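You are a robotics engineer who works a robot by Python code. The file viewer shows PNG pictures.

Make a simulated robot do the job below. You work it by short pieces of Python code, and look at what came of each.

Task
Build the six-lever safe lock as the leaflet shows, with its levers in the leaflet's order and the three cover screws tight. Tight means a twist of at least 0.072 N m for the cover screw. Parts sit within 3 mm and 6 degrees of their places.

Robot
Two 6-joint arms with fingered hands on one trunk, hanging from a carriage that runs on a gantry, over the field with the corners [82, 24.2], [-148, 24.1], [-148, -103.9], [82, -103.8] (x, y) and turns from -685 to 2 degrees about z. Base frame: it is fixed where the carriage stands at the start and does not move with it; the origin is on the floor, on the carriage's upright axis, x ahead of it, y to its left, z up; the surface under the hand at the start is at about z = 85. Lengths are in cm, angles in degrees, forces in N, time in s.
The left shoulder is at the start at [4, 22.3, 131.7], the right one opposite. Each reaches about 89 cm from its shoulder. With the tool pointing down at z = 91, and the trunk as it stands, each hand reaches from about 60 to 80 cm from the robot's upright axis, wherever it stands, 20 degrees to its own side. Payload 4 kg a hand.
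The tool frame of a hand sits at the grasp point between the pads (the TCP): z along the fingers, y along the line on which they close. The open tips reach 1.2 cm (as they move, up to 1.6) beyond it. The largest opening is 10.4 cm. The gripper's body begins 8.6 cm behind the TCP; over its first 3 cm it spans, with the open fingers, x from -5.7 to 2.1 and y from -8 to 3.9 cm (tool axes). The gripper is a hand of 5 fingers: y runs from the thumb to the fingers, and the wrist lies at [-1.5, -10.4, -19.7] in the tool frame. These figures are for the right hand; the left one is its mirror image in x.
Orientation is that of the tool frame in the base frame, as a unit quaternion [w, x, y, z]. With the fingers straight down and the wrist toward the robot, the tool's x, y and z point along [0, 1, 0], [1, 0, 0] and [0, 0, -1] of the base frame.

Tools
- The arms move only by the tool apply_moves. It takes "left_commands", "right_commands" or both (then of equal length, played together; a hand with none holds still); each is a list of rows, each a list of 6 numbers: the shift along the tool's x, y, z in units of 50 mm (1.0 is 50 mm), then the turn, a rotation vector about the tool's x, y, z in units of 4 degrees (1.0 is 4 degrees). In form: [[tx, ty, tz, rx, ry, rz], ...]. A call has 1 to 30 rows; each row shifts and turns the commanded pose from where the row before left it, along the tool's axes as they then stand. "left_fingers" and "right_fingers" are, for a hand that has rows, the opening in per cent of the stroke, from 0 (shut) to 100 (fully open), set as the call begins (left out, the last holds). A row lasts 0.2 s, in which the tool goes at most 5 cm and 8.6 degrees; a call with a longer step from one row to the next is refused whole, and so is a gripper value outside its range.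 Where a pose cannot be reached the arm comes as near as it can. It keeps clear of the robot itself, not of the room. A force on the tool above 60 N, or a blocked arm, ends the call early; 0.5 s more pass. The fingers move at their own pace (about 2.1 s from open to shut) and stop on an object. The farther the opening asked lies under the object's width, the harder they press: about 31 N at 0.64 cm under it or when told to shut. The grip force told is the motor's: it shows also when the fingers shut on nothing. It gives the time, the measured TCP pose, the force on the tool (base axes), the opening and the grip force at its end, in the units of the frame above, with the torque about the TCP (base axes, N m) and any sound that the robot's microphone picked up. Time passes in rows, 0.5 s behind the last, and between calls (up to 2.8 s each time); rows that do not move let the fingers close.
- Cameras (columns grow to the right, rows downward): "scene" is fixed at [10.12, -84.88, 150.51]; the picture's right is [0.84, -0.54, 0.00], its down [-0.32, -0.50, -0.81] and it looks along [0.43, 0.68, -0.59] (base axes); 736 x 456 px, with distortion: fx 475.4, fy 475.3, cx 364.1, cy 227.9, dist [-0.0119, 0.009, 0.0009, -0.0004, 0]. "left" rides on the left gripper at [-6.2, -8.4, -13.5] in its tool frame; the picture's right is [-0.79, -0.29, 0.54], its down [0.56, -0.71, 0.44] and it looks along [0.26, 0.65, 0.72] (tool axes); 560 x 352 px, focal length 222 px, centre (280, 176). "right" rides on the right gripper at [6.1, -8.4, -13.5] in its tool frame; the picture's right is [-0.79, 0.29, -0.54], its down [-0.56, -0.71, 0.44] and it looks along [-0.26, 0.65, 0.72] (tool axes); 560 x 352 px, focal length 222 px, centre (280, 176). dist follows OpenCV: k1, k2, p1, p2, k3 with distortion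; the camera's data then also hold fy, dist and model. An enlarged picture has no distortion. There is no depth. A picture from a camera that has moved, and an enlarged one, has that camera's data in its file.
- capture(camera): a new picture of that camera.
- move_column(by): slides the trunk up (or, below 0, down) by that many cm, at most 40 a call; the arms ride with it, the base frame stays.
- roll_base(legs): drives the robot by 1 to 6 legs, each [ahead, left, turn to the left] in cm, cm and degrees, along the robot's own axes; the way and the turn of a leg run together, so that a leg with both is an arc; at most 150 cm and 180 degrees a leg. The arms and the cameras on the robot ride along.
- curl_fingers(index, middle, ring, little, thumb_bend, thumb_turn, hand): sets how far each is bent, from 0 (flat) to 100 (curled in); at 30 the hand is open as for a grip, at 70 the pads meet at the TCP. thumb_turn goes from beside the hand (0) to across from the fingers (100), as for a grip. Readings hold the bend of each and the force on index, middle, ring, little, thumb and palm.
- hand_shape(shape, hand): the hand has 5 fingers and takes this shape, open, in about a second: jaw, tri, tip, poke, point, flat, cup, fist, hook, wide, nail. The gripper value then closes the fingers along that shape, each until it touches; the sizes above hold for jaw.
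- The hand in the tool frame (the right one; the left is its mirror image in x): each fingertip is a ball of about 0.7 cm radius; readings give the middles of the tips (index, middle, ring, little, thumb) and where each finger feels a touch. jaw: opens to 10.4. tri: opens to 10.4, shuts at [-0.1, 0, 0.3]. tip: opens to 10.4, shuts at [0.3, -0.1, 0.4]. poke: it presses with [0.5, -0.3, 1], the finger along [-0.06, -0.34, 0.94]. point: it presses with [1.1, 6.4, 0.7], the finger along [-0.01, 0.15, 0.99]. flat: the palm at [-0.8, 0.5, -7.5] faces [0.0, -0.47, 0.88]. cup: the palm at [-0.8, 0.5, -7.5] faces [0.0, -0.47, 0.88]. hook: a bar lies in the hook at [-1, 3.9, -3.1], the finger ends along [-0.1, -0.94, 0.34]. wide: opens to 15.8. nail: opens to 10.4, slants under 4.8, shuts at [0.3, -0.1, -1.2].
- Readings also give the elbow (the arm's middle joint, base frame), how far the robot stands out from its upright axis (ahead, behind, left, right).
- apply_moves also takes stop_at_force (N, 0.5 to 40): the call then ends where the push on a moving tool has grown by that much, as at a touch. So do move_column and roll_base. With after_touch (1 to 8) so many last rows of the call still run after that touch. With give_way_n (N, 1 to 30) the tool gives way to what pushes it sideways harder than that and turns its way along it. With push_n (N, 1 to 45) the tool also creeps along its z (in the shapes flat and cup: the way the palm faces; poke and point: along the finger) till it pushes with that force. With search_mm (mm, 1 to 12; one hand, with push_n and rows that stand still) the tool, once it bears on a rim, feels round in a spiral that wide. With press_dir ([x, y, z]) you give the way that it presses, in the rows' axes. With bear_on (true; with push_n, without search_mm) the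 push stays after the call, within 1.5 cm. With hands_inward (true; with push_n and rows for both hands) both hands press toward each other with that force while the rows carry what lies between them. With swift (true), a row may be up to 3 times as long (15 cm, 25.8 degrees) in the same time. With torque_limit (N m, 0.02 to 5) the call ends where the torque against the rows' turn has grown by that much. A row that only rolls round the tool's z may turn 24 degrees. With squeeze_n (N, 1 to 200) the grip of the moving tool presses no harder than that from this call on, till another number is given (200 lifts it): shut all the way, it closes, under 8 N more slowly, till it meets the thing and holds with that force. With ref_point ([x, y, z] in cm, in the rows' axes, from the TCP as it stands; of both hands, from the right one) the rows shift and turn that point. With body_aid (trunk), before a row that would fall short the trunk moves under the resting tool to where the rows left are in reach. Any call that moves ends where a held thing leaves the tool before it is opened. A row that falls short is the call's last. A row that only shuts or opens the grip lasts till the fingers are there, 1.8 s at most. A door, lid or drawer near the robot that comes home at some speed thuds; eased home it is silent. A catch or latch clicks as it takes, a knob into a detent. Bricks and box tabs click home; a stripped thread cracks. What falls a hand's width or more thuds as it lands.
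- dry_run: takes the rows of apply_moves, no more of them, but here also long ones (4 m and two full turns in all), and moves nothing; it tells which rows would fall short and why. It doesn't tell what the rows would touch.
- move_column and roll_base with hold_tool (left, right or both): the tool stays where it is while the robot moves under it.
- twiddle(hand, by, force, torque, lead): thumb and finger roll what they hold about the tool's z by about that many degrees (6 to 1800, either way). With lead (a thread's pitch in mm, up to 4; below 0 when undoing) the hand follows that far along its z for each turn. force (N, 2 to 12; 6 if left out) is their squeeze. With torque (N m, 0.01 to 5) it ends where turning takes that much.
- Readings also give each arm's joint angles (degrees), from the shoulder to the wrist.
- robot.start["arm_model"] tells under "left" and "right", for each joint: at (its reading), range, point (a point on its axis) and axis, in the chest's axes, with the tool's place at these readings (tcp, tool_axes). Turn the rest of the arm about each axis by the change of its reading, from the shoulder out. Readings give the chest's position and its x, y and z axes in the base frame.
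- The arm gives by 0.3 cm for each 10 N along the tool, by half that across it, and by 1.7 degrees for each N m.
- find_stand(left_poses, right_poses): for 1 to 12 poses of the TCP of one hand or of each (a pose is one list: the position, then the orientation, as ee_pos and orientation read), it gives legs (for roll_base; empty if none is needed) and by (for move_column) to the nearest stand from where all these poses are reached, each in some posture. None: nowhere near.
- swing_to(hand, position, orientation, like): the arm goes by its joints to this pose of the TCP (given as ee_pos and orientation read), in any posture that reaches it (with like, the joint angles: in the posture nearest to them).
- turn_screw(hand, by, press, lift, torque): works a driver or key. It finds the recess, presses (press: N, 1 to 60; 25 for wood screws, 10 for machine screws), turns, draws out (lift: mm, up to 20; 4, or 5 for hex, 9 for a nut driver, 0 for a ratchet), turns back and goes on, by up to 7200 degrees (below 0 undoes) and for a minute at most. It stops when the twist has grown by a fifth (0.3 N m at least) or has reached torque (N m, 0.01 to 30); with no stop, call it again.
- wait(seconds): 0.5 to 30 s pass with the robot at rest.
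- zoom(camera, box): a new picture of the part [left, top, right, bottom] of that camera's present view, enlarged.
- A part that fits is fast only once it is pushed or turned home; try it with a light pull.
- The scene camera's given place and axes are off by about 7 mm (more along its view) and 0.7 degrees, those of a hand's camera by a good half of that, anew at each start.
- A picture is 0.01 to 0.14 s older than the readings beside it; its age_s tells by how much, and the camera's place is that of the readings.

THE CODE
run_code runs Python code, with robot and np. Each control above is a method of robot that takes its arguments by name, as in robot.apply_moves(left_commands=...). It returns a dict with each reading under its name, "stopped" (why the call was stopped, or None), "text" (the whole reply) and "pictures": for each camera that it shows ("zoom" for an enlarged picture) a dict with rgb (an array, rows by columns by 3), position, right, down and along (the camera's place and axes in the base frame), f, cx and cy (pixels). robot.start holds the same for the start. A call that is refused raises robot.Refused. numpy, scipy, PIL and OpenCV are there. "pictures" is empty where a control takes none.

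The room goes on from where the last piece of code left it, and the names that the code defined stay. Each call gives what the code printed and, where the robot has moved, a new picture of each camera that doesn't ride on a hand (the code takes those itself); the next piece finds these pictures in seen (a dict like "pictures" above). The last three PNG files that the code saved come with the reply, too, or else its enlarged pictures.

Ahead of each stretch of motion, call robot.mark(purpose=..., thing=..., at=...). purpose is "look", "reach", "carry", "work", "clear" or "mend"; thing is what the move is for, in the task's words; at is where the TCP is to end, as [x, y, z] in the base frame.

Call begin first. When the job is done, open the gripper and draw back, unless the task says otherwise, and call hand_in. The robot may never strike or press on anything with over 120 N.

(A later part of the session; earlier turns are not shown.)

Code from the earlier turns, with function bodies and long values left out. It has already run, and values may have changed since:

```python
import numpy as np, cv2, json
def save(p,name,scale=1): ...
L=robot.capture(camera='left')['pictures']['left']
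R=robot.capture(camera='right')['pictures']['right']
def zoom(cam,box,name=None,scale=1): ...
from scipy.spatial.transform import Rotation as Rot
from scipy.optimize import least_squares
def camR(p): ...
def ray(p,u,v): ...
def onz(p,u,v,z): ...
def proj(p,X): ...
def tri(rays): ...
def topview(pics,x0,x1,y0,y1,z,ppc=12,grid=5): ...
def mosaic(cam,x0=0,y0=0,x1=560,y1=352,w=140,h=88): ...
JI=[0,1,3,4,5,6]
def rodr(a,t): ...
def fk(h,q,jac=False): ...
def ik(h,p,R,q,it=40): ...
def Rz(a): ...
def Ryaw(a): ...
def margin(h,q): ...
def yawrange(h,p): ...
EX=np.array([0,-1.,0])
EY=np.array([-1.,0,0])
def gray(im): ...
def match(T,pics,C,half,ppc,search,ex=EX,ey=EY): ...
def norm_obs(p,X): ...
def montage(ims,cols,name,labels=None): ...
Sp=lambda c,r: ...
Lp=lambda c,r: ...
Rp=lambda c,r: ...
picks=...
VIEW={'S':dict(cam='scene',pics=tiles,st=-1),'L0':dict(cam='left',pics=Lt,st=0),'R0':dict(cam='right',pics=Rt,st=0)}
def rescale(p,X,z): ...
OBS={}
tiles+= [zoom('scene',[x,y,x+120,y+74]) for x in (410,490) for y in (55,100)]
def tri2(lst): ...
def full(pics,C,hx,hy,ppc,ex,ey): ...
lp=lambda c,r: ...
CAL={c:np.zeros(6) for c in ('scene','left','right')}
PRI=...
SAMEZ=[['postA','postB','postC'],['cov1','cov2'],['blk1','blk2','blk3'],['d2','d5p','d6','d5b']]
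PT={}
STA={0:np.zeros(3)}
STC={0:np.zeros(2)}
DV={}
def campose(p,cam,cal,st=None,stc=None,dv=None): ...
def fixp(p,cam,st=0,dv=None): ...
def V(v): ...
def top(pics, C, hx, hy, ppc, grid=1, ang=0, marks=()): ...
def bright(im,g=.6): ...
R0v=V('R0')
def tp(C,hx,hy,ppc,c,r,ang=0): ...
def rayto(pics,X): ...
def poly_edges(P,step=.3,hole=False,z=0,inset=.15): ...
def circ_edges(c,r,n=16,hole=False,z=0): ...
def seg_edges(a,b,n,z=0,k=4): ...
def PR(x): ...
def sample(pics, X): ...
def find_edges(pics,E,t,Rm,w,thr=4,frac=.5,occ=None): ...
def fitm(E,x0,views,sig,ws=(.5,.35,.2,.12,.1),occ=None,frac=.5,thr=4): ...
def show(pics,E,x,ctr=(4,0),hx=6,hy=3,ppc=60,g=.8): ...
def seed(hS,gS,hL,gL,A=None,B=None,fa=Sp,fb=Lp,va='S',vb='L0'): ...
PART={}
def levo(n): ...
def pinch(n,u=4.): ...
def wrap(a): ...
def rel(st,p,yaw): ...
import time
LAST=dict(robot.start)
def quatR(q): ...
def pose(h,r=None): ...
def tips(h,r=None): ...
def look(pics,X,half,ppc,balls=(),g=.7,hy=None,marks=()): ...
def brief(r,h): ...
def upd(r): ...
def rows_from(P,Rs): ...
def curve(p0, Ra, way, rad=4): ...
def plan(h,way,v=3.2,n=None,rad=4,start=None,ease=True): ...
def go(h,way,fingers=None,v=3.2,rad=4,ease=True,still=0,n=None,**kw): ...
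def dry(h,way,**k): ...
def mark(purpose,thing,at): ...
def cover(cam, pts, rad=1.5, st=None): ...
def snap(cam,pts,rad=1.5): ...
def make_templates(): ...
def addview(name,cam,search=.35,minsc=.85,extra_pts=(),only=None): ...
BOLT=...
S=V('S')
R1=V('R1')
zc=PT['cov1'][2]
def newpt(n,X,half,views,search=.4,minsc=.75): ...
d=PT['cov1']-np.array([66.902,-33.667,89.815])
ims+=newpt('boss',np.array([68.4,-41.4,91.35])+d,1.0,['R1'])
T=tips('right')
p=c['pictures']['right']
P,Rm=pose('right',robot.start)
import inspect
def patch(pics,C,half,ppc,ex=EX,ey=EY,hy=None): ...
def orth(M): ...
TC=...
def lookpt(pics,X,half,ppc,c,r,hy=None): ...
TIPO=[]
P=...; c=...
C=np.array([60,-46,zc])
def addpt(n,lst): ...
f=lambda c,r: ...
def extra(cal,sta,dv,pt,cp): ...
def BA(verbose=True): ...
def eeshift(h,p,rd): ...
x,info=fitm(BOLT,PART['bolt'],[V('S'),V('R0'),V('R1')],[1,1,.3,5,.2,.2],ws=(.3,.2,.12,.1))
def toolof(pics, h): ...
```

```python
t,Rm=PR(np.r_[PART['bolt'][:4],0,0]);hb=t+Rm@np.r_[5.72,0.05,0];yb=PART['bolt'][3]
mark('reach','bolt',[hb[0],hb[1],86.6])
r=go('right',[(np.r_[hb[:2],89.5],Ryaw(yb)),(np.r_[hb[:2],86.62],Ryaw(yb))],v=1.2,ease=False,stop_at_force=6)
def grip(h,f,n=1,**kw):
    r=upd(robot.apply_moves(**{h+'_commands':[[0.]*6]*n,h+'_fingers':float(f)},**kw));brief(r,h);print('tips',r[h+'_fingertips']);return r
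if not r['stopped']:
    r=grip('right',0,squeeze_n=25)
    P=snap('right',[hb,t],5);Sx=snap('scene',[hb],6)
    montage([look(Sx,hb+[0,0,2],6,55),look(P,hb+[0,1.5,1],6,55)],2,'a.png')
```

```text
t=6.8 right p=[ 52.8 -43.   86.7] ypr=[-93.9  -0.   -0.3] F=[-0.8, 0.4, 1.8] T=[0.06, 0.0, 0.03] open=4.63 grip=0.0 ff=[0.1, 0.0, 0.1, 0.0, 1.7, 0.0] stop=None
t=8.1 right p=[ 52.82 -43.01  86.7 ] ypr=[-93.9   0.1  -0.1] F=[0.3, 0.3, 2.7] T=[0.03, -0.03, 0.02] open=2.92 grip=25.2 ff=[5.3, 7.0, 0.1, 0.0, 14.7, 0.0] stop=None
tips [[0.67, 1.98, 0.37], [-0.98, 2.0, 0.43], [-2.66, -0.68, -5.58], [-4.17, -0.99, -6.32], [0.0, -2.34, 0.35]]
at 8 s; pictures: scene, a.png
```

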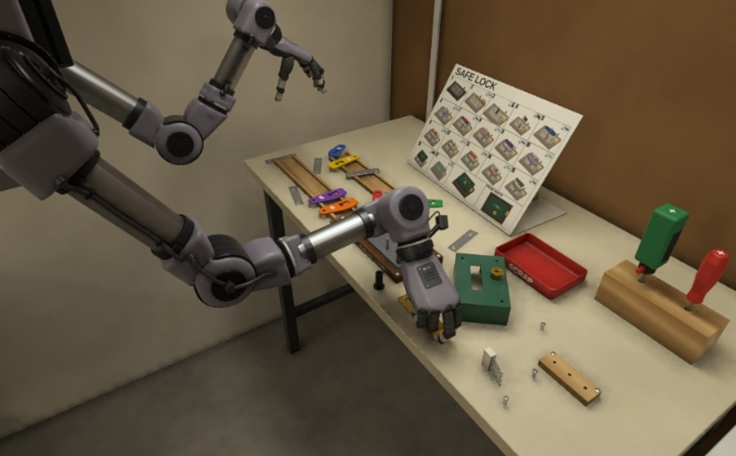

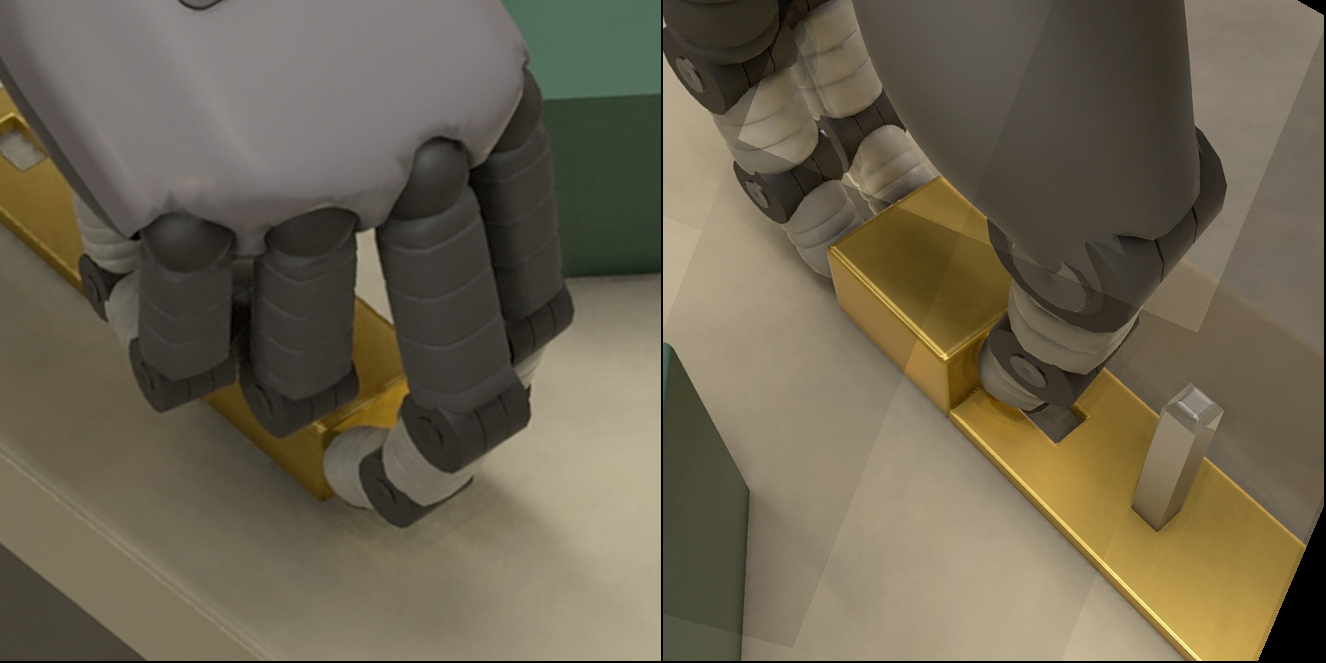

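```python
o_,R_=campose(tiles[0],'scene',np.r_[0.273,-0.16,-0.681,np.radians([0.259,0.136,0.408])]);Sold=[dict(position=o_,right=R_[:,0],down=R_[:,1],along=R_[:,2])]
C=np.array([61,-20,87.3])
for n,(r_,s_) in dict(piv=((277,327),(0,235)),sq=((563,198),(389,147)),g1=((548,475),(514,464)),g2=((988,477),(951,465)),key=((723,668),(502,590)),p1=((194,248),(185,244)),p2=((1165,251),(1157,248)),p3=((192,866),(184,863)),p4=((1163,871),(1155,866)),col=((337,474),(302,461))).items():
    addpt(n,[('R0',R0v,tp(C,10,7.5,70,*r_)),('S',Sold,tp(C,10,7.5,70,*s_))])
SAMEZ+=[['g1','g2'],['p1','p2','p3','p4']]
BA(False)
LOCK=np.r_[PT['col'][:2],PT['p1'][2],-90.25,0,0];tL,RL=PR(LOCK)
LK={n:(PT[n]-tL)@RL for n in ['piv','sq','g1','g2','key','p1','p2','p3','p4','col','postA','postB','postC']}
print(LOCK);[print(n,v) for n,v in LK.items()]
def inhand(x,tool):
    t,Rm=PR(x);return (t-tool[0])@tool[1],tool[1].T@Rm
def frompose(t,Rm):return np.r_[t,Rot.from_matrix(Rm).as_euler('ZYX',degrees=True)]
def toworld(ih,tool):return frompose(tool[0]+tool[1]@ih[0],tool[1]@ih[1])
def toolfor(ih,x):
    t,Rm=PR(x);Rt=Rm@ih[1].T;return t-Rt@ih[0],Rt
def lockx(u,v,z,yaw=0):
    tL,RL=PR(LOCK);return np.r_[tL+RL@[u,v,z],LOCK[3]+yaw,0,0]
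x,info=fitm(BOLT,PART['bolt'],[P],[1,1,.03,5,.2,.1],ws=(.3,.2,.12,.1));print(x,info)
x[4:]=0;IH=inhand(x,toolof(P,'right'));print(IH)
pt,Rt=toolfor(IH,lockx(6.75,0,.4));print(pt)
p0,Rq=pose('right')
mark('carry','bolt',pt)
r=go('right',[(p0+[0,0,7.5],Rq),(np.r_[pt[:2],94.6],Rt),(np.r_[pt[:2],93.6],Rt)],v=2.5,rad=3)
```

```text
[ 61.593 -15.054  87.283 -90.25    0.      0.   ]
piv [-0.047  0.1    4.019]
sq [3.402 2.729 2.411]
g1 [2.983 0.009 0.393]
g2 [9.213 0.021 0.394]
key [ 5.599 -3.794  2.977]
p1 [-2.154  3.436  0.   ]
p2 [11.757  3.47  -0.002]
p3 [-2.132 -5.423 -0.001]
p4 [11.778 -5.404 -0.001]
col [0.    0.    0.422]
postA [-0.968 -4.291  4.209]
postB [10.687 -4.282  4.21 ]
postC [10.42   2.631  4.211]
[ 52.947 -37.557  84.972 -94.5     0.108  -1.2  ] {'n': 36, 'inl': 33, 'med': 0.004, 'sd': array([0.03, 0.03, 0.07, 0.23, 0.2 , 0.1 ])}
(array([-0.281, -5.494,  1.842]), array([[-0.01 ,  1.   , -0.002],
       [ 1.   ,  0.01 , -0.001],
       [-0.001, -0.002, -1.   ]]))
[ 61.88  -27.298  89.519]
t=11.4 right p=[ 61.73 -27.43  93.33] ypr=[-90.    0.2  -0.2] F=[0.2, 0.4, -3.8] T=[-0.03, 0.02, -0.01] open=2.44 grip=24.6 ff=[11.7, 12.7, 0.0, 0.1, 24.4, 0.1] stop=None
at 11 s; pictures: scene
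```

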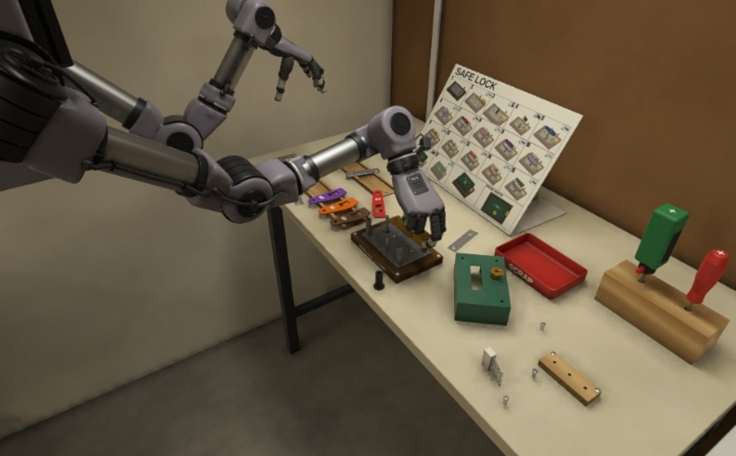

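```python
def fitm(E,x0,views,sig,ws=(.5,.35,.2,.12,.1),occ=None,frac=.5,thr=4,xs=None):
    x0=np.array(x0,float);x=x0.copy() if xs is None else np.array(xs,float);sig=np.array(sig,float)
    for w in ws:
        t,Rm=PR(x);D=[]
        for pics in views:
            f=find_edges(pics,E,t,Rm,w,thr,frac,occ)
            if f:D.append((pics[0]['position'],np.array([i for i,_ in f]),np.array([X for _,X in f])))
        fs=max(1,w/.1)
        def raw(x):
            t,Rm=PR(x);r=[np.zeros(0)]
            for o,I,X in D:
                om=(o-t)@Rm;d=(X-o)@Rm;Y=om+d*((E[I,2]-om[2])/d[:,2])[:,None];r.append(np.sum((Y-E[I,:3])*E[I,3:],1))
            return np.concatenate(r)
        def res(x):
            r=raw(x)/.03;return np.r_[np.sign(r)*fs*np.sqrt(np.log1p((r/fs)**2))*.5,(x-x0)/sig]
        s=least_squares(res,x);x=s.x
    r=raw(x);sd=np.sqrt(np.diag(np.linalg.inv(s.jac.T@s.jac)))
    return x,dict(n=len(r),inl=int((np.abs(r)<.04).sum()),med=round(float(np.median(np.abs(r))),3),sd=np.round(sd,2))
print(LAST['right_fingertips'])
addview('R2','right',extra_pts=[tL+RL@[u,v,z] for u in(-2,2,6,10,13) for v in(-5,0,3) for z in (0,4)])
VIEW['R2']['shift']=eeshift('right',VIEW['R2']['full'],LAST)
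BA();P=V('R2');ctr=tL+RL@[7,0,3];Sx=snap('scene',[ctr],9)
save(VIEW['R2']['full'],'b.png',2)
montage([look(Sx,ctr,8,48),look(P,ctr,8,48)],2,'a.png')
```

```text
[[0.72, 2.02, 0.27], [-0.93, 1.87, 0.41], [-2.72, -0.38, -6.63], [-4.34, -0.65, -7.05], [-0.02, -2.26, 0.25]]
R2 [('cov2', 0.98, [-0.04, -0.24, 0.0]), ('sleeve', 0.98, [-0.27, -0.1, 0.0])]
scene [ 0.529 -0.118 -1.032] [0.236 0.05  0.312] sd [0.258 0.13  0.321] [0.06  0.169 0.137]
left [ 0.054 -0.074 -0.122] [ 0.182  0.339 -0.4  ] sd [0.214 0.183 0.168] [0.18  0.165 0.179]
right [ 0.015  0.005 -0.079] [-0.061 -0.08  -0.337] sd [0.06  0.057 0.118] [0.135 0.144 0.156]
rms 0.006 [(('bh', 'S'), 0.021), (('bh', 'R1'), 0.02), (('piv', 'S'), 0.013), (('cc2', 'R1'), 0.013)]
stands {} dv {'R0': [-0.01, -0.02, -0.15], 'R1': [-0.09, 0.05, 0.05], 'R2': [-0.04, -0.03, -0.14]}
at 11 s; pictures: b.png, a.png
```

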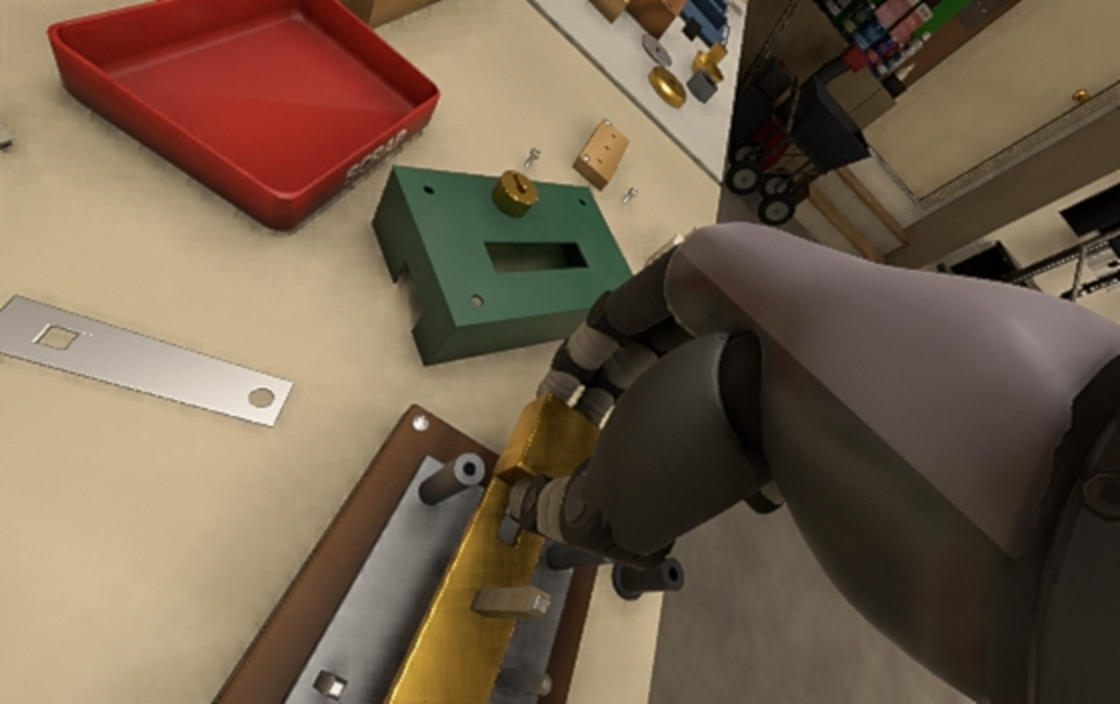

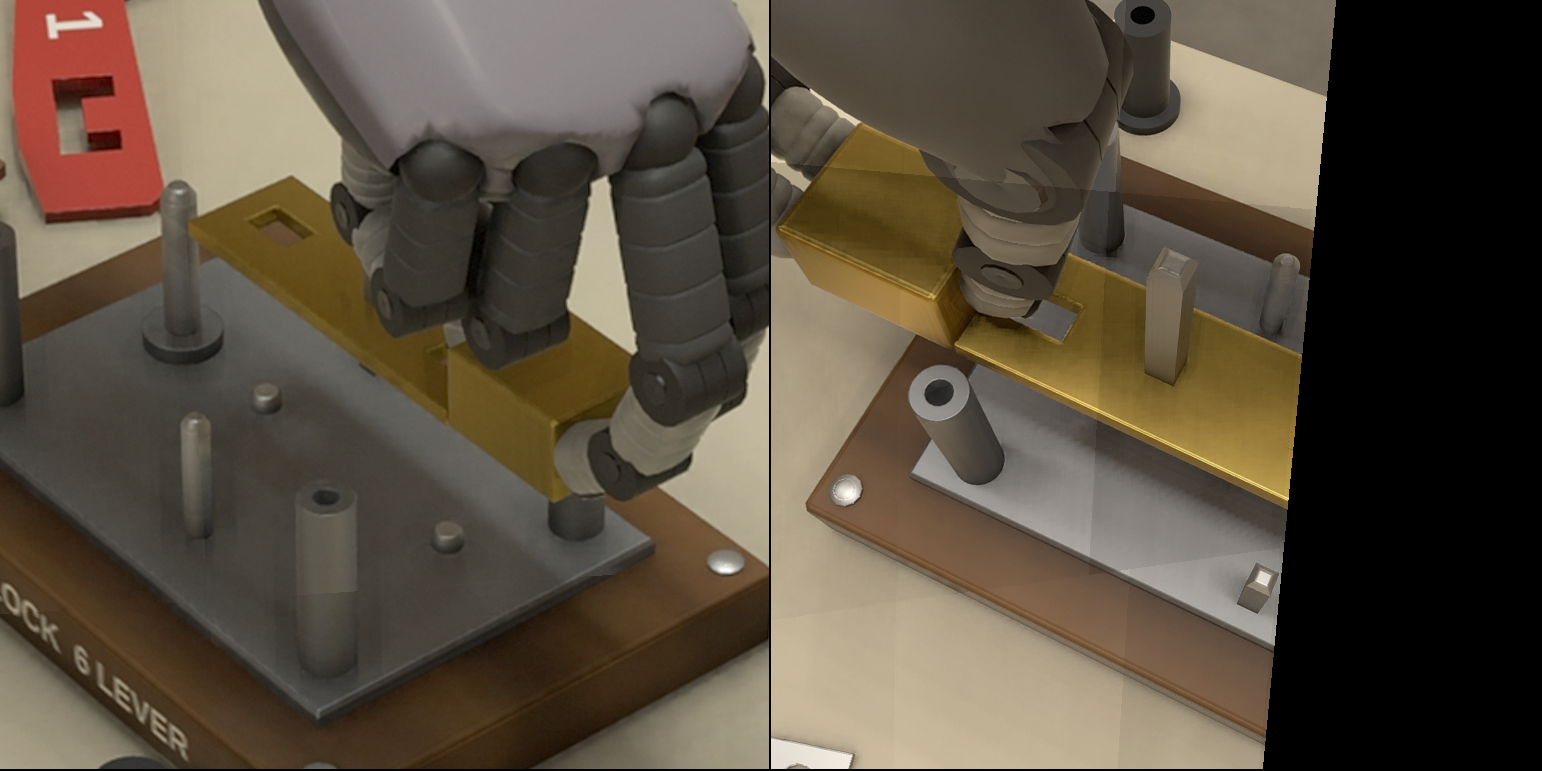

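```python
S=V('S');R0v=V('R0')
LOCK=np.r_[PT['col'][:2],PT['p1'][2],-90.25,0,0];tL,RL=PR(LOCK)
LK={n:(PT[n]-tL)@RL for n in LK}
for n in ('postA','postB','postC'):
    E=np.array(circ_edges((0,0),.59,24)+circ_edges((0,0),.26,16,True))
    x,info=fitm(E,np.r_[PT[n],-90,0,0],[S,R0v],[.2,.2,.2,.01,.01,.01],ws=(.15,.1,.08));LK[n]=(x[:3]-tL)@RL;print(n,LK[n],info)
E=np.array(circ_edges((0,0),.9,32));x,info=fitm(E,np.r_[PT['col'],-90,0,0],[S,R0v],[.2,.2,.05,.01,.01,.01],ws=(.15,.1,.08),thr=2);print((x[:3]-tL)@RL,info)
PLATE=np.array(poly_edges([LK[k][:2] for k in('p1','p2','p4','p3')],.3))
LOCKE=np.vstack([PLATE]+[np.array(circ_edges(LK[n][:2],.59,24,z=LK[n][2])+circ_edges(LK[n][:2],.26,16,True,z=LK[n][2])) for n in('postA','postB','postC')])
def moved(pics,Q,d):
    out=[]
    for p in pics:
        q=dict(p);q['position']=Q@p['position']+d;q['right'],q['down'],q['along']=(Q@camR(p)).T;out.append(q)
    return out
def localise(pics,E=None,x0=None,sig=(.15,.15,.12,.2,.12,.12),ws=(.35,.2,.12,.08),occ=None,**k):
    E=LOCKE if E is None else E;x0=LOCK if x0 is None else x0
    x,info=fitm(E,x0,[pics],sig,ws,occ,**k);t1,R1_=PR(x);t0,R0_=PR(x0);Q=R0_@R1_.T;d=t0-Q@t1
    print('localise',x-x0,info);return moved(pics,Q,d),Q,d
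def overlay(pics,items,X,half,ppc,hy=None,g=.7):
    im=look(pics,X,half,ppc,hy=hy,g=g);o=pics[0]['position'];d=X-o;D=np.linalg.norm(d);d=d/D;ex=np.cross(d,[0,0,1.]);ex/=np.linalg.norm(ex);ey=np.cross(d,ex);H,W=im.shape[:2]
    for k,(E,x) in enumerate(items):
        t,Rm=PR(x);B=E[:,:3]@Rm.T+t;Y=o+(B-o)*(D/((B-o)@d))[:,None]-X
        for y in Y:cv2.circle(im,(int(round((W-1)/2+y@ex*ppc)),int(round((H-1)/2+y@ey*ppc))),1,[(0,255,255),(255,0,255),(255,255,0)][k%3],-1)
    return im
Sx=snap('scene',[ctr],9);localise(Sx,ws=(.15,.1,.08))
P,Q,d=localise(V('R2'));tool=toolof(P,'right');print(tool[0])
HEAD=poly_edges([(3.95,1.36),(7.25,1.36),(7.25,-1.36),(3.95,-1.36)],.3,z=1.55)
BOLT2=np.vstack([BOLT,HEAD])
x0=toworld(IH,tool);x0[2]+=.25
x,info=fitm(BOLT2,x0,[P,Sx],[1,1,1,5,5,3],ws=(.5,.35,.2,.12,.1));print(x0,x,info)
montage([overlay(v,[(LOCKE,LOCK),(BOLT2,x)],ctr,8,48) for v in (Sx,P)],2,'a.png')
```

```text
postA [-1.014 -4.29   4.191] {'n': 80, 'inl': 80, 'med': 0.01, 'sd': array([0.02, 0.02, 0.02, 0.01, 0.01, 0.01])}
postB [10.593 -4.266  4.206] {'n': 74, 'inl': 66, 'med': 0.01, 'sd': array([0.02, 0.01, 0.02, 0.01, 0.01, 0.01])}
postC [10.373  2.546  4.202] {'n': 80, 'inl': 79, 'med': 0.006, 'sd': array([0.02, 0.01, 0.02, 0.01, 0.01, 0.01])}
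[-0.032  0.019  0.408] {'n': 58, 'inl': 37, 'med': 0.025, 'sd': array([0.02, 0.02, 0.03, 0.01, 0.01, 0.01])}
localise [-0.027 -0.001  0.03   0.091 -0.003 -0.039] {'n': 181, 'inl': 161, 'med': 0.014, 'sd': array([0.04, 0.06, 0.05, 0.09, 0.06, 0.09])}
localise [-0.003  0.308  0.007 -0.055 -0.015 -0.018] {'n': 108, 'inl': 83, 'med': 0.009, 'sd': array([0.02, 0.02, 0.04, 0.13, 0.11, 0.11])}
[ 61.871 -27.689  93.411]
[ 61.586 -22.19   91.837 -90.593   0.115  -0.082] [ 61.733 -22.278  91.795 -91.719   1.108   2.791] {'n': 124, 'inl': 62, 'med': 0.04, 'sd': array([0.01, 0.02, 0.01, 0.19, 0.18, 0.66])}
at 11 s; pictures: a.png
```

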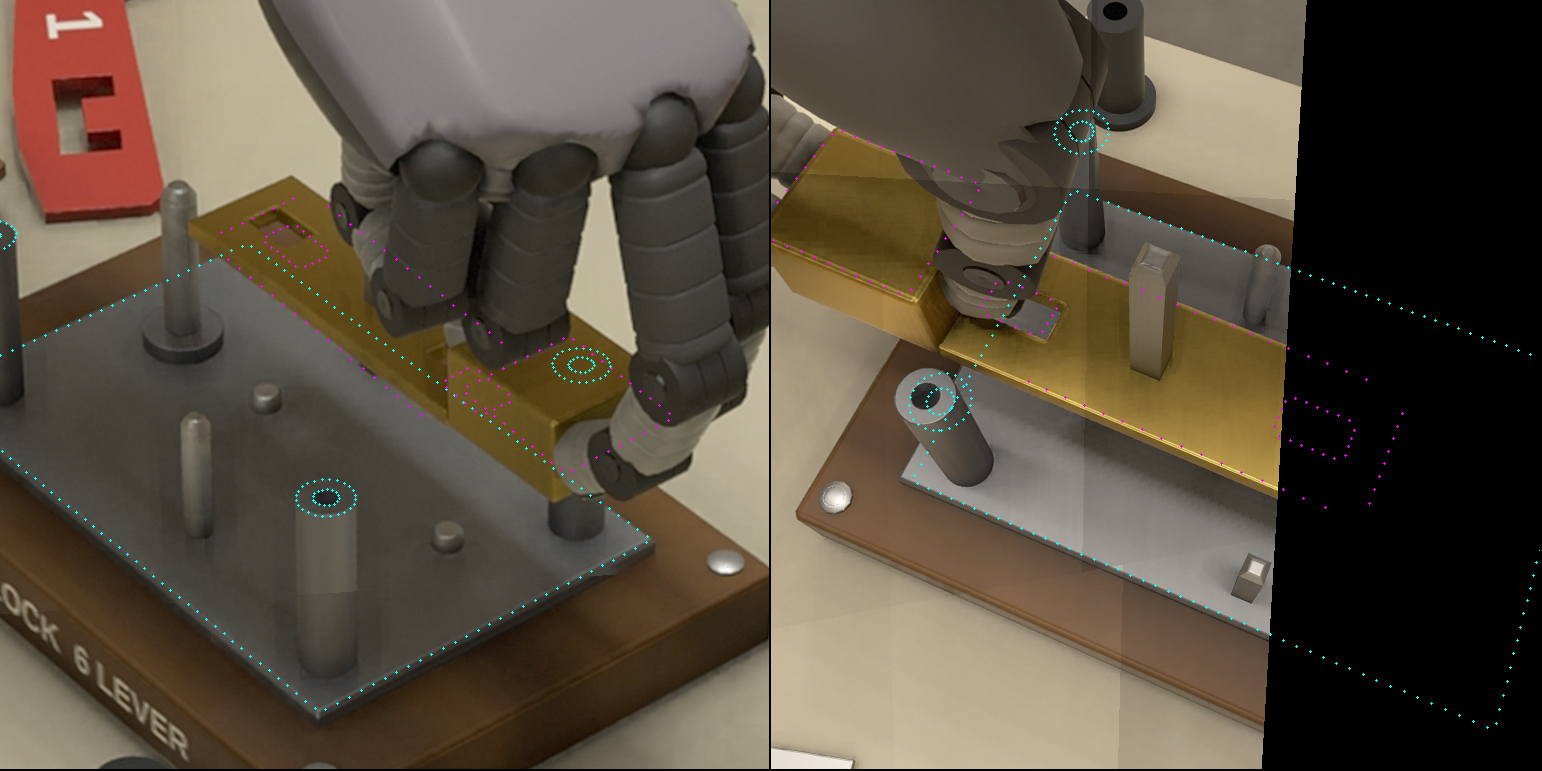

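```python
def coarse(E,x0,views,sig,occ=None,blur=(.14,.1,.07,.05,.035),N=2500,g0=6,seed=0):
    rng=np.random.default_rng(seed);x0=np.array(x0,float);sig=np.array(sig,float);t,Rm=PR(x0);ppc=30
    lo=E[:,:2].min(0);hi=E[:,:2].max(0);c2=(lo+hi)/2;D=[]
    for pics in views:
        om=(pics[0]['position']-t)@Rm;Y=om+(E[:,:3]-om)*(om[2]/(om[2]-E[:,2]))[:,None]
        lo=Y[:,:2].min(0);hi=Y[:,:2].max(0);c=(lo+hi)/2;hx,hy=(hi-lo)/2+2.5
        im=patch(pics,t+Rm@np.r_[c,0],hx,ppc,Rm[:,0],Rm[:,1],hy).astype(np.float32)
        valid=cv2.erode((im.sum(2)>0).astype(np.uint8),np.ones((9,9),np.uint8)).astype(np.float32)
        use=np.ones(len(E),bool) if occ is None else ~occ(pics[0]['position'],E[:,:3]@Rm.T+t)
        D.append((om,c,im,valid,use))
    def score(X,G):
        Rs=Rot.from_euler('ZYX',X[:,3:],degrees=True).as_matrix();Q=np.einsum('ji,njk->nik',Rm,Rs);dt=(X[:,:3]-t)@Rm
        Pm=np.einsum('nik,mk->nmi',Q,E[:,:3])+dt[:,None];s=0
        for (om,c,im,valid,use),(gx,gy) in zip(D,G):
            Pu=Pm[:,use];Y=om+(Pu-om)*(om[2]/(om[2]-Pu[...,2]))[...,None]
            u=((Y[...,0]-c[0])*ppc+(im.shape[1]-1)/2).astype(np.float32);v=((Y[...,1]-c[1])*ppc+(im.shape[0]-1)/2).astype(np.float32)
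            a=cv2.remap(gx,u,v,cv2.INTER_LINEAR)*E[use,3][None,:,None]+cv2.remap(gy,u,v,cv2.INTER_LINEAR)*E[use,4][None,:,None]
            g=np.linalg.norm(a,axis=2);s=s+(g/(g+g0*2)).sum(1)
        return s-1.0*(((X-x0)/sig)**2).sum(1)
    mu=x0.copy();Cv=np.diag(sig**2);best=x0
    for b in blur:
        G=[]
        for om,c,im,valid,use in D:
            f=cv2.GaussianBlur(im,(0,0),b*ppc);k=b*ppc*2.5/8
            G.append((cv2.Sobel(f,cv2.CV_32F,1,0)*k*valid[...,None],cv2.Sobel(f,cv2.CV_32F,0,1)*k*valid[...,None]))
        for it in range(2):
            X=np.vstack([rng.multivariate_normal(mu,Cv,N),best]);s=score(X,G);o=np.argsort(-s)[:N//25];best=X[o[0]]
            mu=X[o].mean(0);Cv=np.cov(X[o].T)*1.5+np.diag((sig*.03)**2)
    return best
def fit2(E,x0,views,sig,occ=None,ws=(.12,.1,.08),**k):
    xc=coarse(E,x0,views,sig,occ);return fitm(E,x0,views,sig,ws,occ,xs=xc,**k)
def localise(pics,E=None,x0=None,sig=(.15,.15,.12,.2,.12,.12),occ=None,**k):
    E=LOCKE if E is None else E;x0=LOCK if x0 is None else x0
    x,info=fit2(E,x0,[pics],sig,occ,**k);t1,R1_=PR(x);t0,R0_=PR(x0);Q=R0_@R1_.T;d=t0-Q@t1
    print('localise',x-x0,info);return moved(pics,Q,d),Q,d
t0=time.time()
P,Q,d=localise(V('R2'));tool=toolof(P,'right');print(tool[0])
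x0=toworld(IH,tool);x0[2]+=.3
x,info=fit2(BOLT2,x0,[P,Sx],[.3,.3,.3,2,3,2]);print(x0,x,info,time.time()-t0)
montage([overlay(v,[(LOCKE,LOCK),(BOLT2,x)],ctr,8,48) for v in (Sx,P)],2,'a.png')
```

```text
localise [-0.     0.005  0.018 -0.06   0.011 -0.026] {'n': 121, 'inl': 109, 'med': 0.008, 'sd': array([0.02, 0.02, 0.04, 0.12, 0.11, 0.1 ])}
[ 61.868 -27.383  93.407]
[ 61.582 -21.884  91.88  -90.588   0.089  -0.074] [ 61.832 -21.612  92.077 -90.687  -1.073   0.368] {'n': 164, 'inl': 128, 'med': 0.021, 'sd': array([0.01, 0.01, 0.01, 0.16, 0.11, 0.47])} 7.541024446487427
at 11 s; pictures: a.png
```

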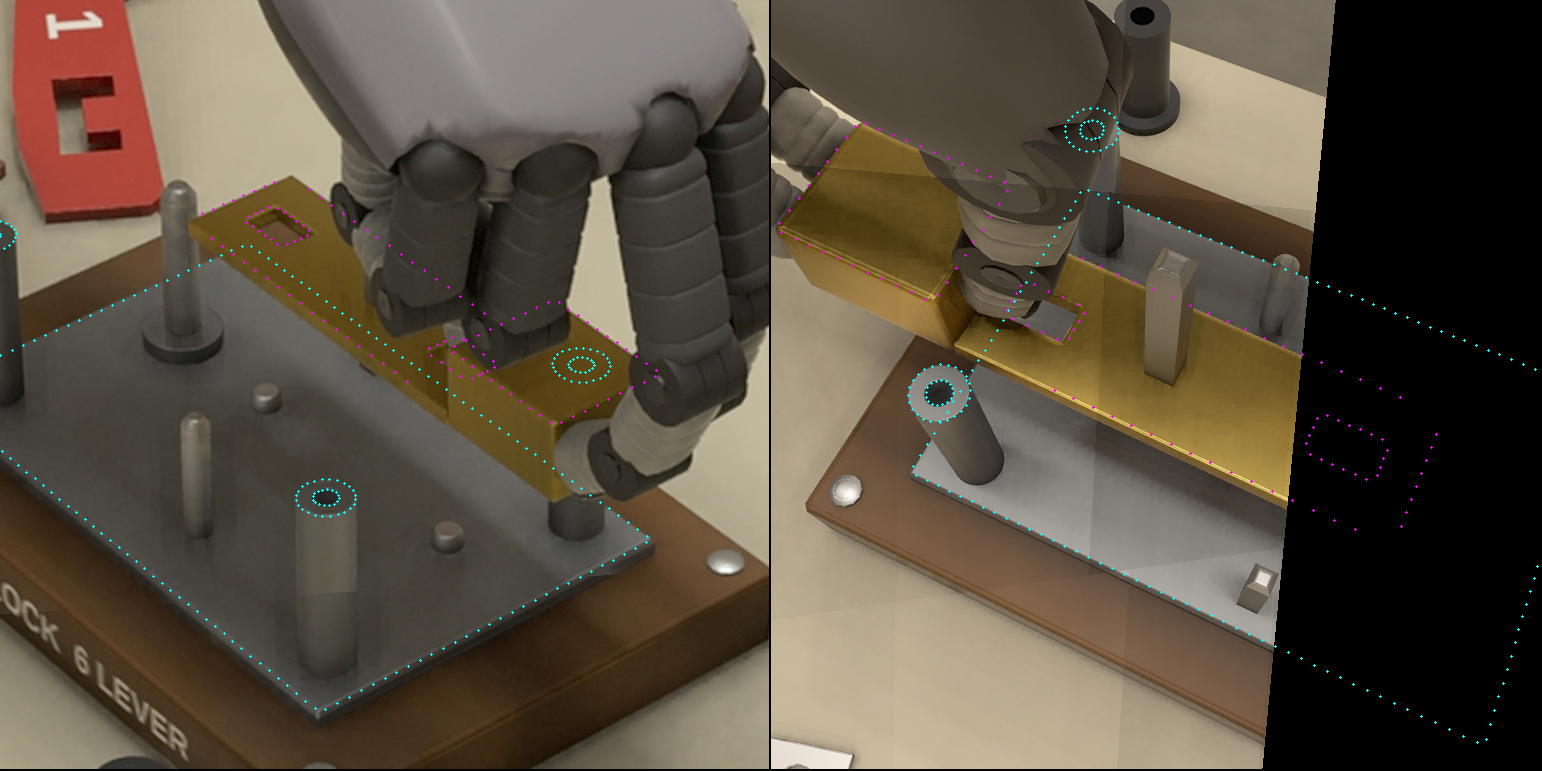

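```python
def go(h,way,fingers=None,v=3.2,rad=4,ease=True,still=0,n=None,start=None,**kw):
    rows,Q=plan(h,way,v,n,rad,start,ease);rows+= [[0.]*6]*still
    assert len(rows)<=30,len(rows)
    a={h+'_commands':rows}
    if fingers is not None:a[h+'_fingers']=float(fingers)
    r=upd(robot.apply_moves(**a,**kw));brief(r,h);return r
print(LK['g1'],LK['g2'],LK['piv'],LK['key'],LK['sq'])
IH=inhand(x,tool);pt,Rt=toolfor(IH,lockx(6.70,0.02,.4));print(pt,pt-tool[0])
mark('carry','bolt',pt)
r=go('right',[(pt+[0,0,2.6],Rt),(pt+[0,0,-.08],Rt)],v=.45,rad=1,ease=False,start=tool,stop_at_force=4)
def measure(E,IH,h,ctr,rad=8,sig=(.12,.12,.12,1,1.5,1),name='a.png',half=8,ppc=48,scene=True,LE=None):
    P=snap(h,[ctr+[0,s,0] for s in(-4,0,4)],rad*.8);Sx=snap('scene',[ctr],rad+1)
    P,Q,d=localise(P,LE);tool=toolof(P,h);vs=[P,Sx] if scene else [P]
    x,info=fit2(E,toworld(IH,tool),vs,sig);tL,RL=PR(LOCK)
    print('part in lock frame',(x[:3]-tL)@RL,'ypr',x[3:]-[LOCK[3],0,0],info)
    montage([overlay(v,[(LOCKE if LE is None else LE,LOCK),(E,x)],ctr,half,ppc) for v in (Sx,P)],2,name)
    return x,tool,P,Sx
x,tool,P,Sx=measure(BOLT2,IH,'right',tL+RL@[7,0,1])
```

```text
[2.973 0.012 0.392] [9.184 0.032 0.393] [-0.046  0.1    4.006] [ 5.586 -3.775  2.968] [3.388 2.724 2.403]
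[ 61.573 -27.573  89.036] [-0.295 -0.19  -4.371]
t=13.8 right p=[ 61.47 -27.4   89.01] ypr=[-89.5   0.8  -0.5] F=[0.7, 0.5, 0.3] T=[-0.06, 0.04, -0.03] open=2.44 grip=24.3 ff=[11.9, 12.8, 0.0, 0.1, 24.6, 0.0] stop=None
localise [ 0.016  0.079  0.064 -0.058  0.022 -0.063] {'n': 119, 'inl': 112, 'med': 0.011, 'sd': array([0.02, 0.02, 0.03, 0.13, 0.11, 0.1 ])}
part in lock frame [6.654 0.015 0.4  ] ypr [-0.486 -0.411  0.451] {'n': 153, 'inl': 119, 'med': 0.025, 'sd': array([0.01, 0.01, 0.01, 0.16, 0.13, 0.43])}
at 14 s; pictures: scene, a.png
```

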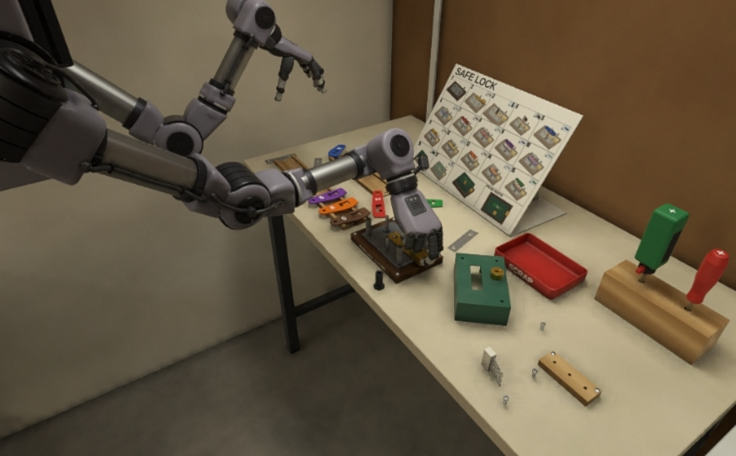

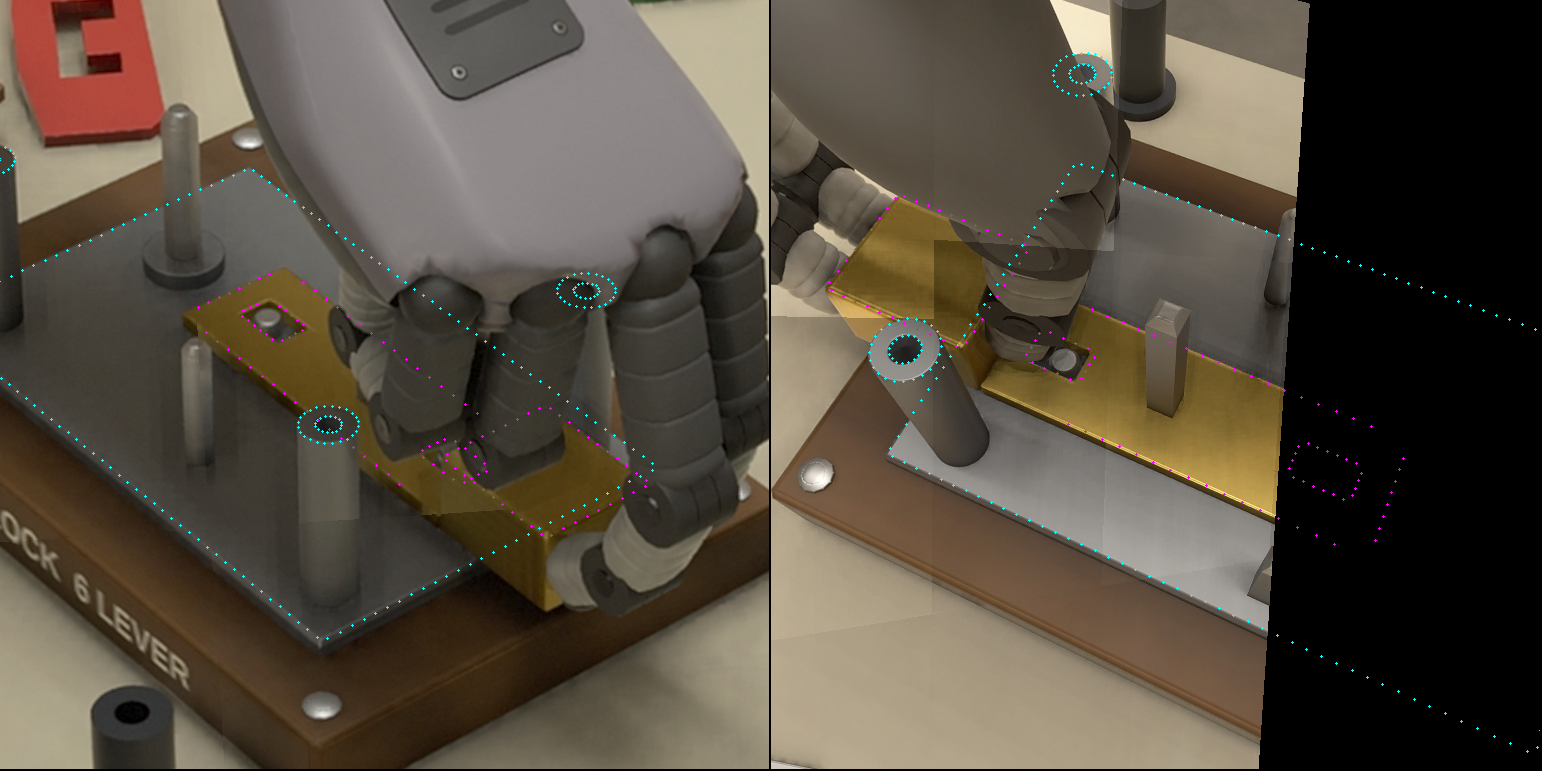

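```python
S=V('S');R0v=V('R0')
SLV=np.array(circ_edges((0,0),.78,28)+circ_edges((0,0),.33,16,True))
xs_,info=fitm(SLV,np.r_[PT['sleeve'],-90,0,0],[S,R0v],[.2,.2,.2,.01,.01,.01],ws=(.15,.1,.08),thr=1);print(xs_,info);PART['sleeve']=xs_
p0,Rq=pose('right')
mark('clear','bolt',p0+[0,0,5])
r=grip('right',38)
ps=xs_[:3]-Ryaw(-90)@np.array([-.15,.15,0])
mark('reach','sleeve',[ps[0],ps[1],91.2])
r=go('right',[(p0+[0,-.1,5.8],Ryaw(-90)),(np.r_[ps[:2],94.5],Ryaw(-90)),(np.r_[ps[:2],91.2],Ryaw(-90))],v=2.5,rad=2.2)
print(r['right_fingertips'])
Sx=snap('scene',[ctr,ps],9)
xb,info=fit2(BOLT2,x,[Sx],[.1,.1,.02,1,.1,.1]);print((xb[:3]-tL)@RL,xb[3:],info)
P=snap('right',[ps,ps+[0,0,3],tL+RL@[11,-4,2],tL+RL@[11,3,2]],4);P,Q,d=localise(P);tool=toolof(P,'right');print(tool[0])
x2,info=fitm(SLV,xs_,[P],[.2,.2,.01,.01,.01,.01],ws=(.15,.1,.08),thr=1);print(x2,info)
montage([overlay(Sx,[(LOCKE,LOCK),(BOLT2,xb),(SLV,xs_)],tL+RL@[9,-3,1],9,42),overlay(P,[(LOCKE,LOCK),(SLV,xs_)],ps+[3,0,0],8,48)],2,'a.png')
```

```text
[ 50.998 -27.408  88.745 -90.      0.      0.   ] {'n': 88, 'inl': 84, 'med': 0.01, 'sd': array([0.01, 0.01, 0.02, 0.01, 0.01, 0.01])}
t=15.3 right p=[ 61.49 -27.43  88.98] ypr=[-89.5   0.9  -0.5] F=[-0.7, -0.4, -0.3] T=[0.01, 0.02, 0.0] open=4.04 grip=0.0 ff=[0.0, 0.0, 0.0, 0.0, 0.1, 0.0] stop=None
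tips [[0.82, 2.75, 0.45], [-1.0, 2.68, 0.43], [-2.59, -0.71, -5.56], [-4.13, -1.02, -6.25], [-0.03, -2.79, 0.3]]
t=17.6 right p=[ 51.98 -27.41  94.02] ypr=[-90.1   0.3   0.1] F=[0.5, -0.8, 0.4] T=[0.02, -0.02, 0.03] open=4.04 grip=0.1 ff=[0.1, 0.0, 0.0, 0.1, 0.0, 0.0] stop=None
[[0.82, 2.75, 0.45], [-1.0, 2.56, 0.35], [-2.59, -0.71, -5.56], [-4.17, -0.88, -6.26], [-0.03, -2.79, 0.3]]
[6.669 0.032 0.399] [-90.726  -0.398   0.441] {'n': 72, 'inl': 57, 'med': 0.02, 'sd': array([0.02, 0.02, 0.02, 0.25, 0.09, 0.1 ])}
localise [-0.014 -0.074  0.007 -0.082  0.056 -0.008] {'n': 134, 'inl': 132, 'med': 0.013, 'sd': array([0.02, 0.02, 0.04, 0.12, 0.11, 0.1 ])}
[ 51.972 -27.383  94.089]
[ 50.988 -27.43   88.746 -90.      0.      0.   ] {'n': 44, 'inl': 36, 'med': 0.015, 'sd': array([0.02, 0.02, 0.01, 0.01, 0.01, 0.01])}
at 18 s; pictures: scene, a.png
```

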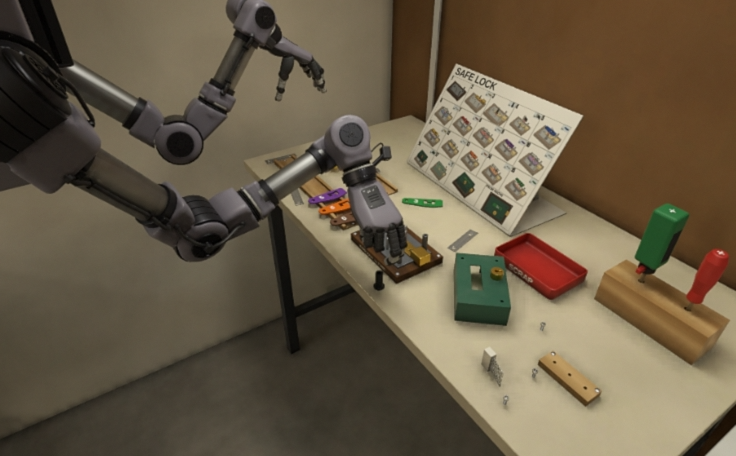

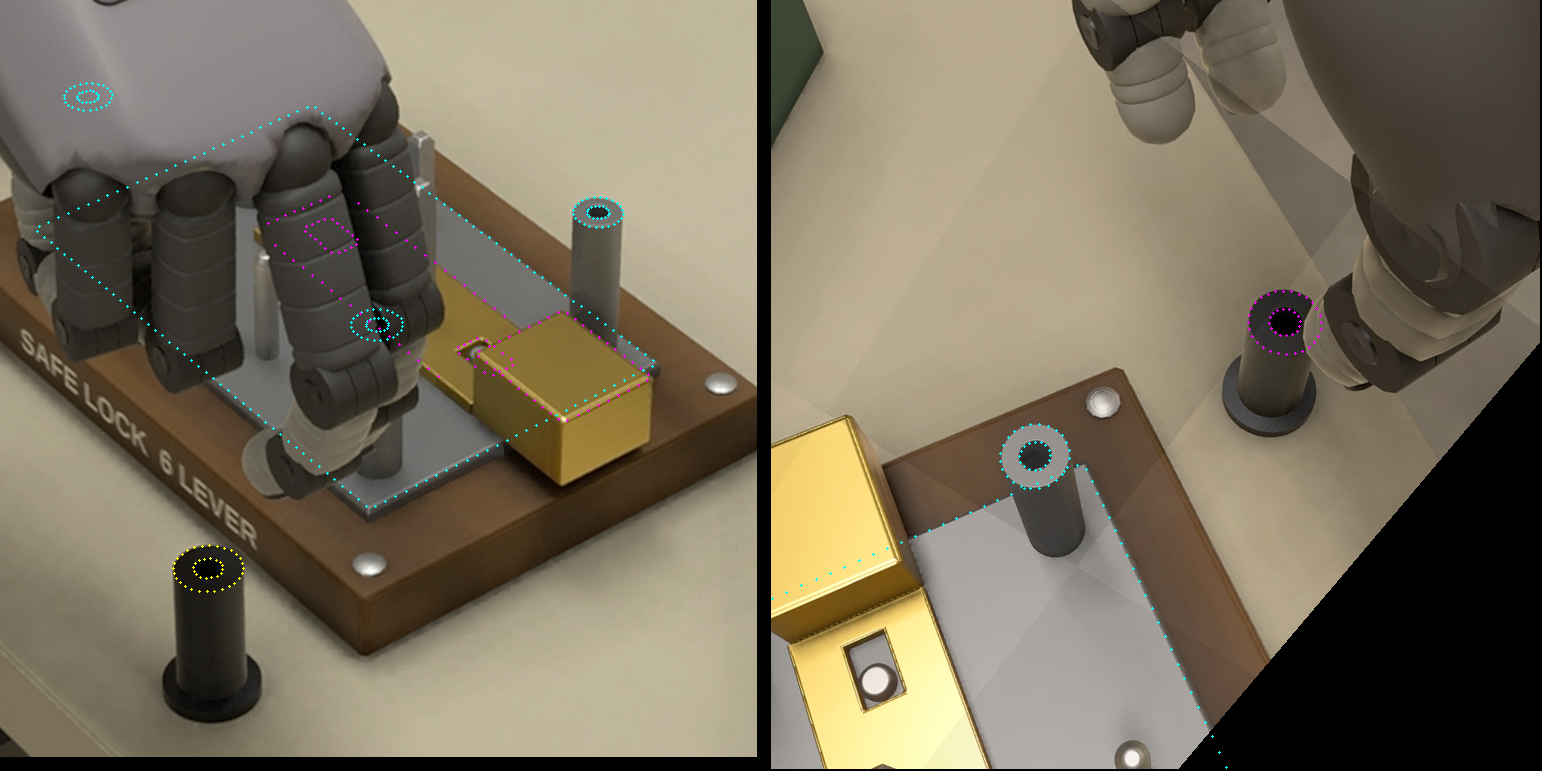

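```python
print(LAST['text'])
q=np.array(LAST['right_joint angles'])[JI];ch=np.array(LAST['chest position'])
print(fk('right',q)[0]+ch)
for z in (94,91.2,88.3):
    print(z,ik('right',np.r_[ps[:2],z]-ch,Ryaw(-90),q))
dry('right',[(np.r_[ps[:2],88.3],Ryaw(-90))],v=1.5)
```

```text
clock: 17.6
left_ee_pos: [59.04, 19.8, 109.42]
left_orientation: [0.0, 0.707, 0.707, 0.0]
left_ft_force: [0.5, -0.3, -0.3]
left_wrist_torque: [-0.03, 0.01, 0.04]
left_opening: 10.36
left_grip_force: 0.1
left_shape: jaw
left_bend: [30.0, 30.0, 30.0, 30.0, 30.0, 98.0]
left_finger forces: [0.0, 0.0, 0.0, 0.0, 0.0, 0.1]
left_fingertips: [[-1.06, 5.78, 0.31], [1.0, 5.93, 0.42], [3.15, 5.91, -0.04], [5.6, 5.53, -1.77], [0.02, -5.97, 0.21]]
left_joint angles: [38.2, -13.6, 0.0, 103.0, -14.1, -103.8, -3.1]
left_elbow: [26.99, 14.29, 107.2]
right_ee_pos: [51.98, -27.41, 94.02]
right_orientation: [-0.003, 1.0, -0.001, 0.001]
right_ft_force: [0.5, -0.8, 0.4]
right_wrist_torque: [0.02, -0.02, 0.03]
right_opening: 4.04
right_grip_force: 0.1
right_shape: tri
right_bend: [55.0, 55.0, 95.0, 96.0, 54.0, 100.0]
right_finger forces: [0.1, 0.0, 0.0, 0.1, 0.0, 0.0]
right_fingertips: [[0.82, 2.75, 0.45], [-1.0, 2.56, 0.35], [-2.59, -0.71, -5.56], [-4.17, -0.88, -6.26], [-0.03, -2.79, 0.3]]
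right_joint angles: [26.0, -14.2, 0.0, 82.3, -51.9, -105.9, 80.2]
right_elbow: [21.35, -13.8, 103.07]
right hand out of reach, approached as far as the arm can: row 9 (row 9: the arm would meet the robot's body; short by 1.0 cm and 0.0 degrees)
right joints allow a turn about the tool's z of: [10.0, 0.0]
trunk travel left (down, up): [-49.0, 31.0]
robot x, y, heading: [-0.3, -0.23, 0.1]
stands out: [66.6, 9.4, 29.0, 33.6]
chest position: [0.01, 0.05, 131.64]
chest axes: [[1.0, 0.0, 0.0002], [0.0, 1.0, 0.0], [-0.0002, 0.0, 1.0]]
[ 51.972 -27.366  93.934]
94 (array([  24.733,  -14.779,   84.182,  -52.951, -106.096,   79.447]), np.float64(0.01773041853826722))
91.2 (array([  23.097,  -14.33 ,   81.403,  -51.734, -103.035,   82.707]), np.float64(0.0004682287931172466))
88.3 (array([ 21.769, -13.783,  78.051, -50.574, -99.799,  86.13 ]), np.float64(0.003731456617439815))
7 right hand would fall short: row 1, 2, 3, 4, 5, 6, 7 (row 1: the arm would meet the robot's body; short by 0.4 cm and 0.0 degrees; another posture of the arm reaches the last pose; with body_aid the robot looks for a place from which the rows are in reach)
right fingertips at the last pose, as now bent (base frame): [[51.9, -29.9, 87.8], [50.1, -29.8, 87.8], [48.5, -26.5, 93.8], [46.9, -26.3, 94.4], [51.1, -24.4, 87.9]]
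at 18 s; pictures: scene
```

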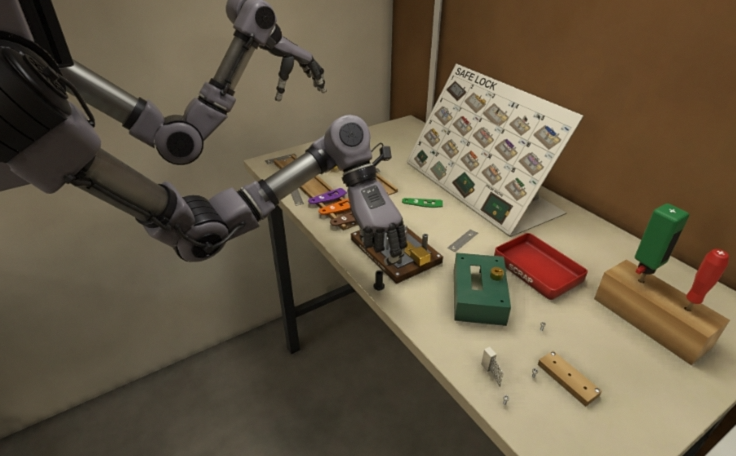

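```python
import re
def notes(r):
    return [l for l in r['text'].split('\n') if not re.match(r'^(clock|left_|right_|trunk travel|robot x|stands out|chest |(left|right) joints allow)',l)]
p0,Rq=pose('right');q0=np.array(LAST['right_joint angles'])[JI]
for j1 in (-30,-15,0,10,20,30,40,50,60):
    qa=np.array([j1,8,80,0,-80,0.]);qs=[q0+(qa-q0)*s for s in np.linspace(0,1,8)]
    qs[1][1]=0;qs[2][1]=4
    j2s=list(range(6,-24,-2));qs+=[np.r_[j1,j,qa[2:]] for j in j2s]
    F=[fk('right',q) for q in qs];rows=rows_from([f[0] for f in F],[f[1] for f in F])
    tx=robot.dry_run(right_commands=rows)['text'];m=re.search(r'short: row ([\d, ]+)',tx)
    bad=[int(a) for a in m.group(1).replace(' ','').strip(',').split(',')] if m else []
    print(j1,[j2s[b-8] if b>=8 else f'r{b}' for b in bad][:3],tx[:0] if not m else re.search(r'\(row \d+: ([^;]*)',tx).group(1))
```

```text
-30 [-12, -14, -16] the arm would meet the robot's body
-15 [-12, -14, -16] the arm would meet the robot's body
0 [-12, -14, -16] the arm would meet the robot's body
10 [-12, -14, -16] the arm would meet the robot's body
20 [-14, -16, -18] the arm would meet the robot's body
30 [-18, -20, -22] the arm would meet the robot's body
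40 [-20, -22] the arm would meet the robot's body
50 [] 
60 []
at 18 s; pictures: scene
```

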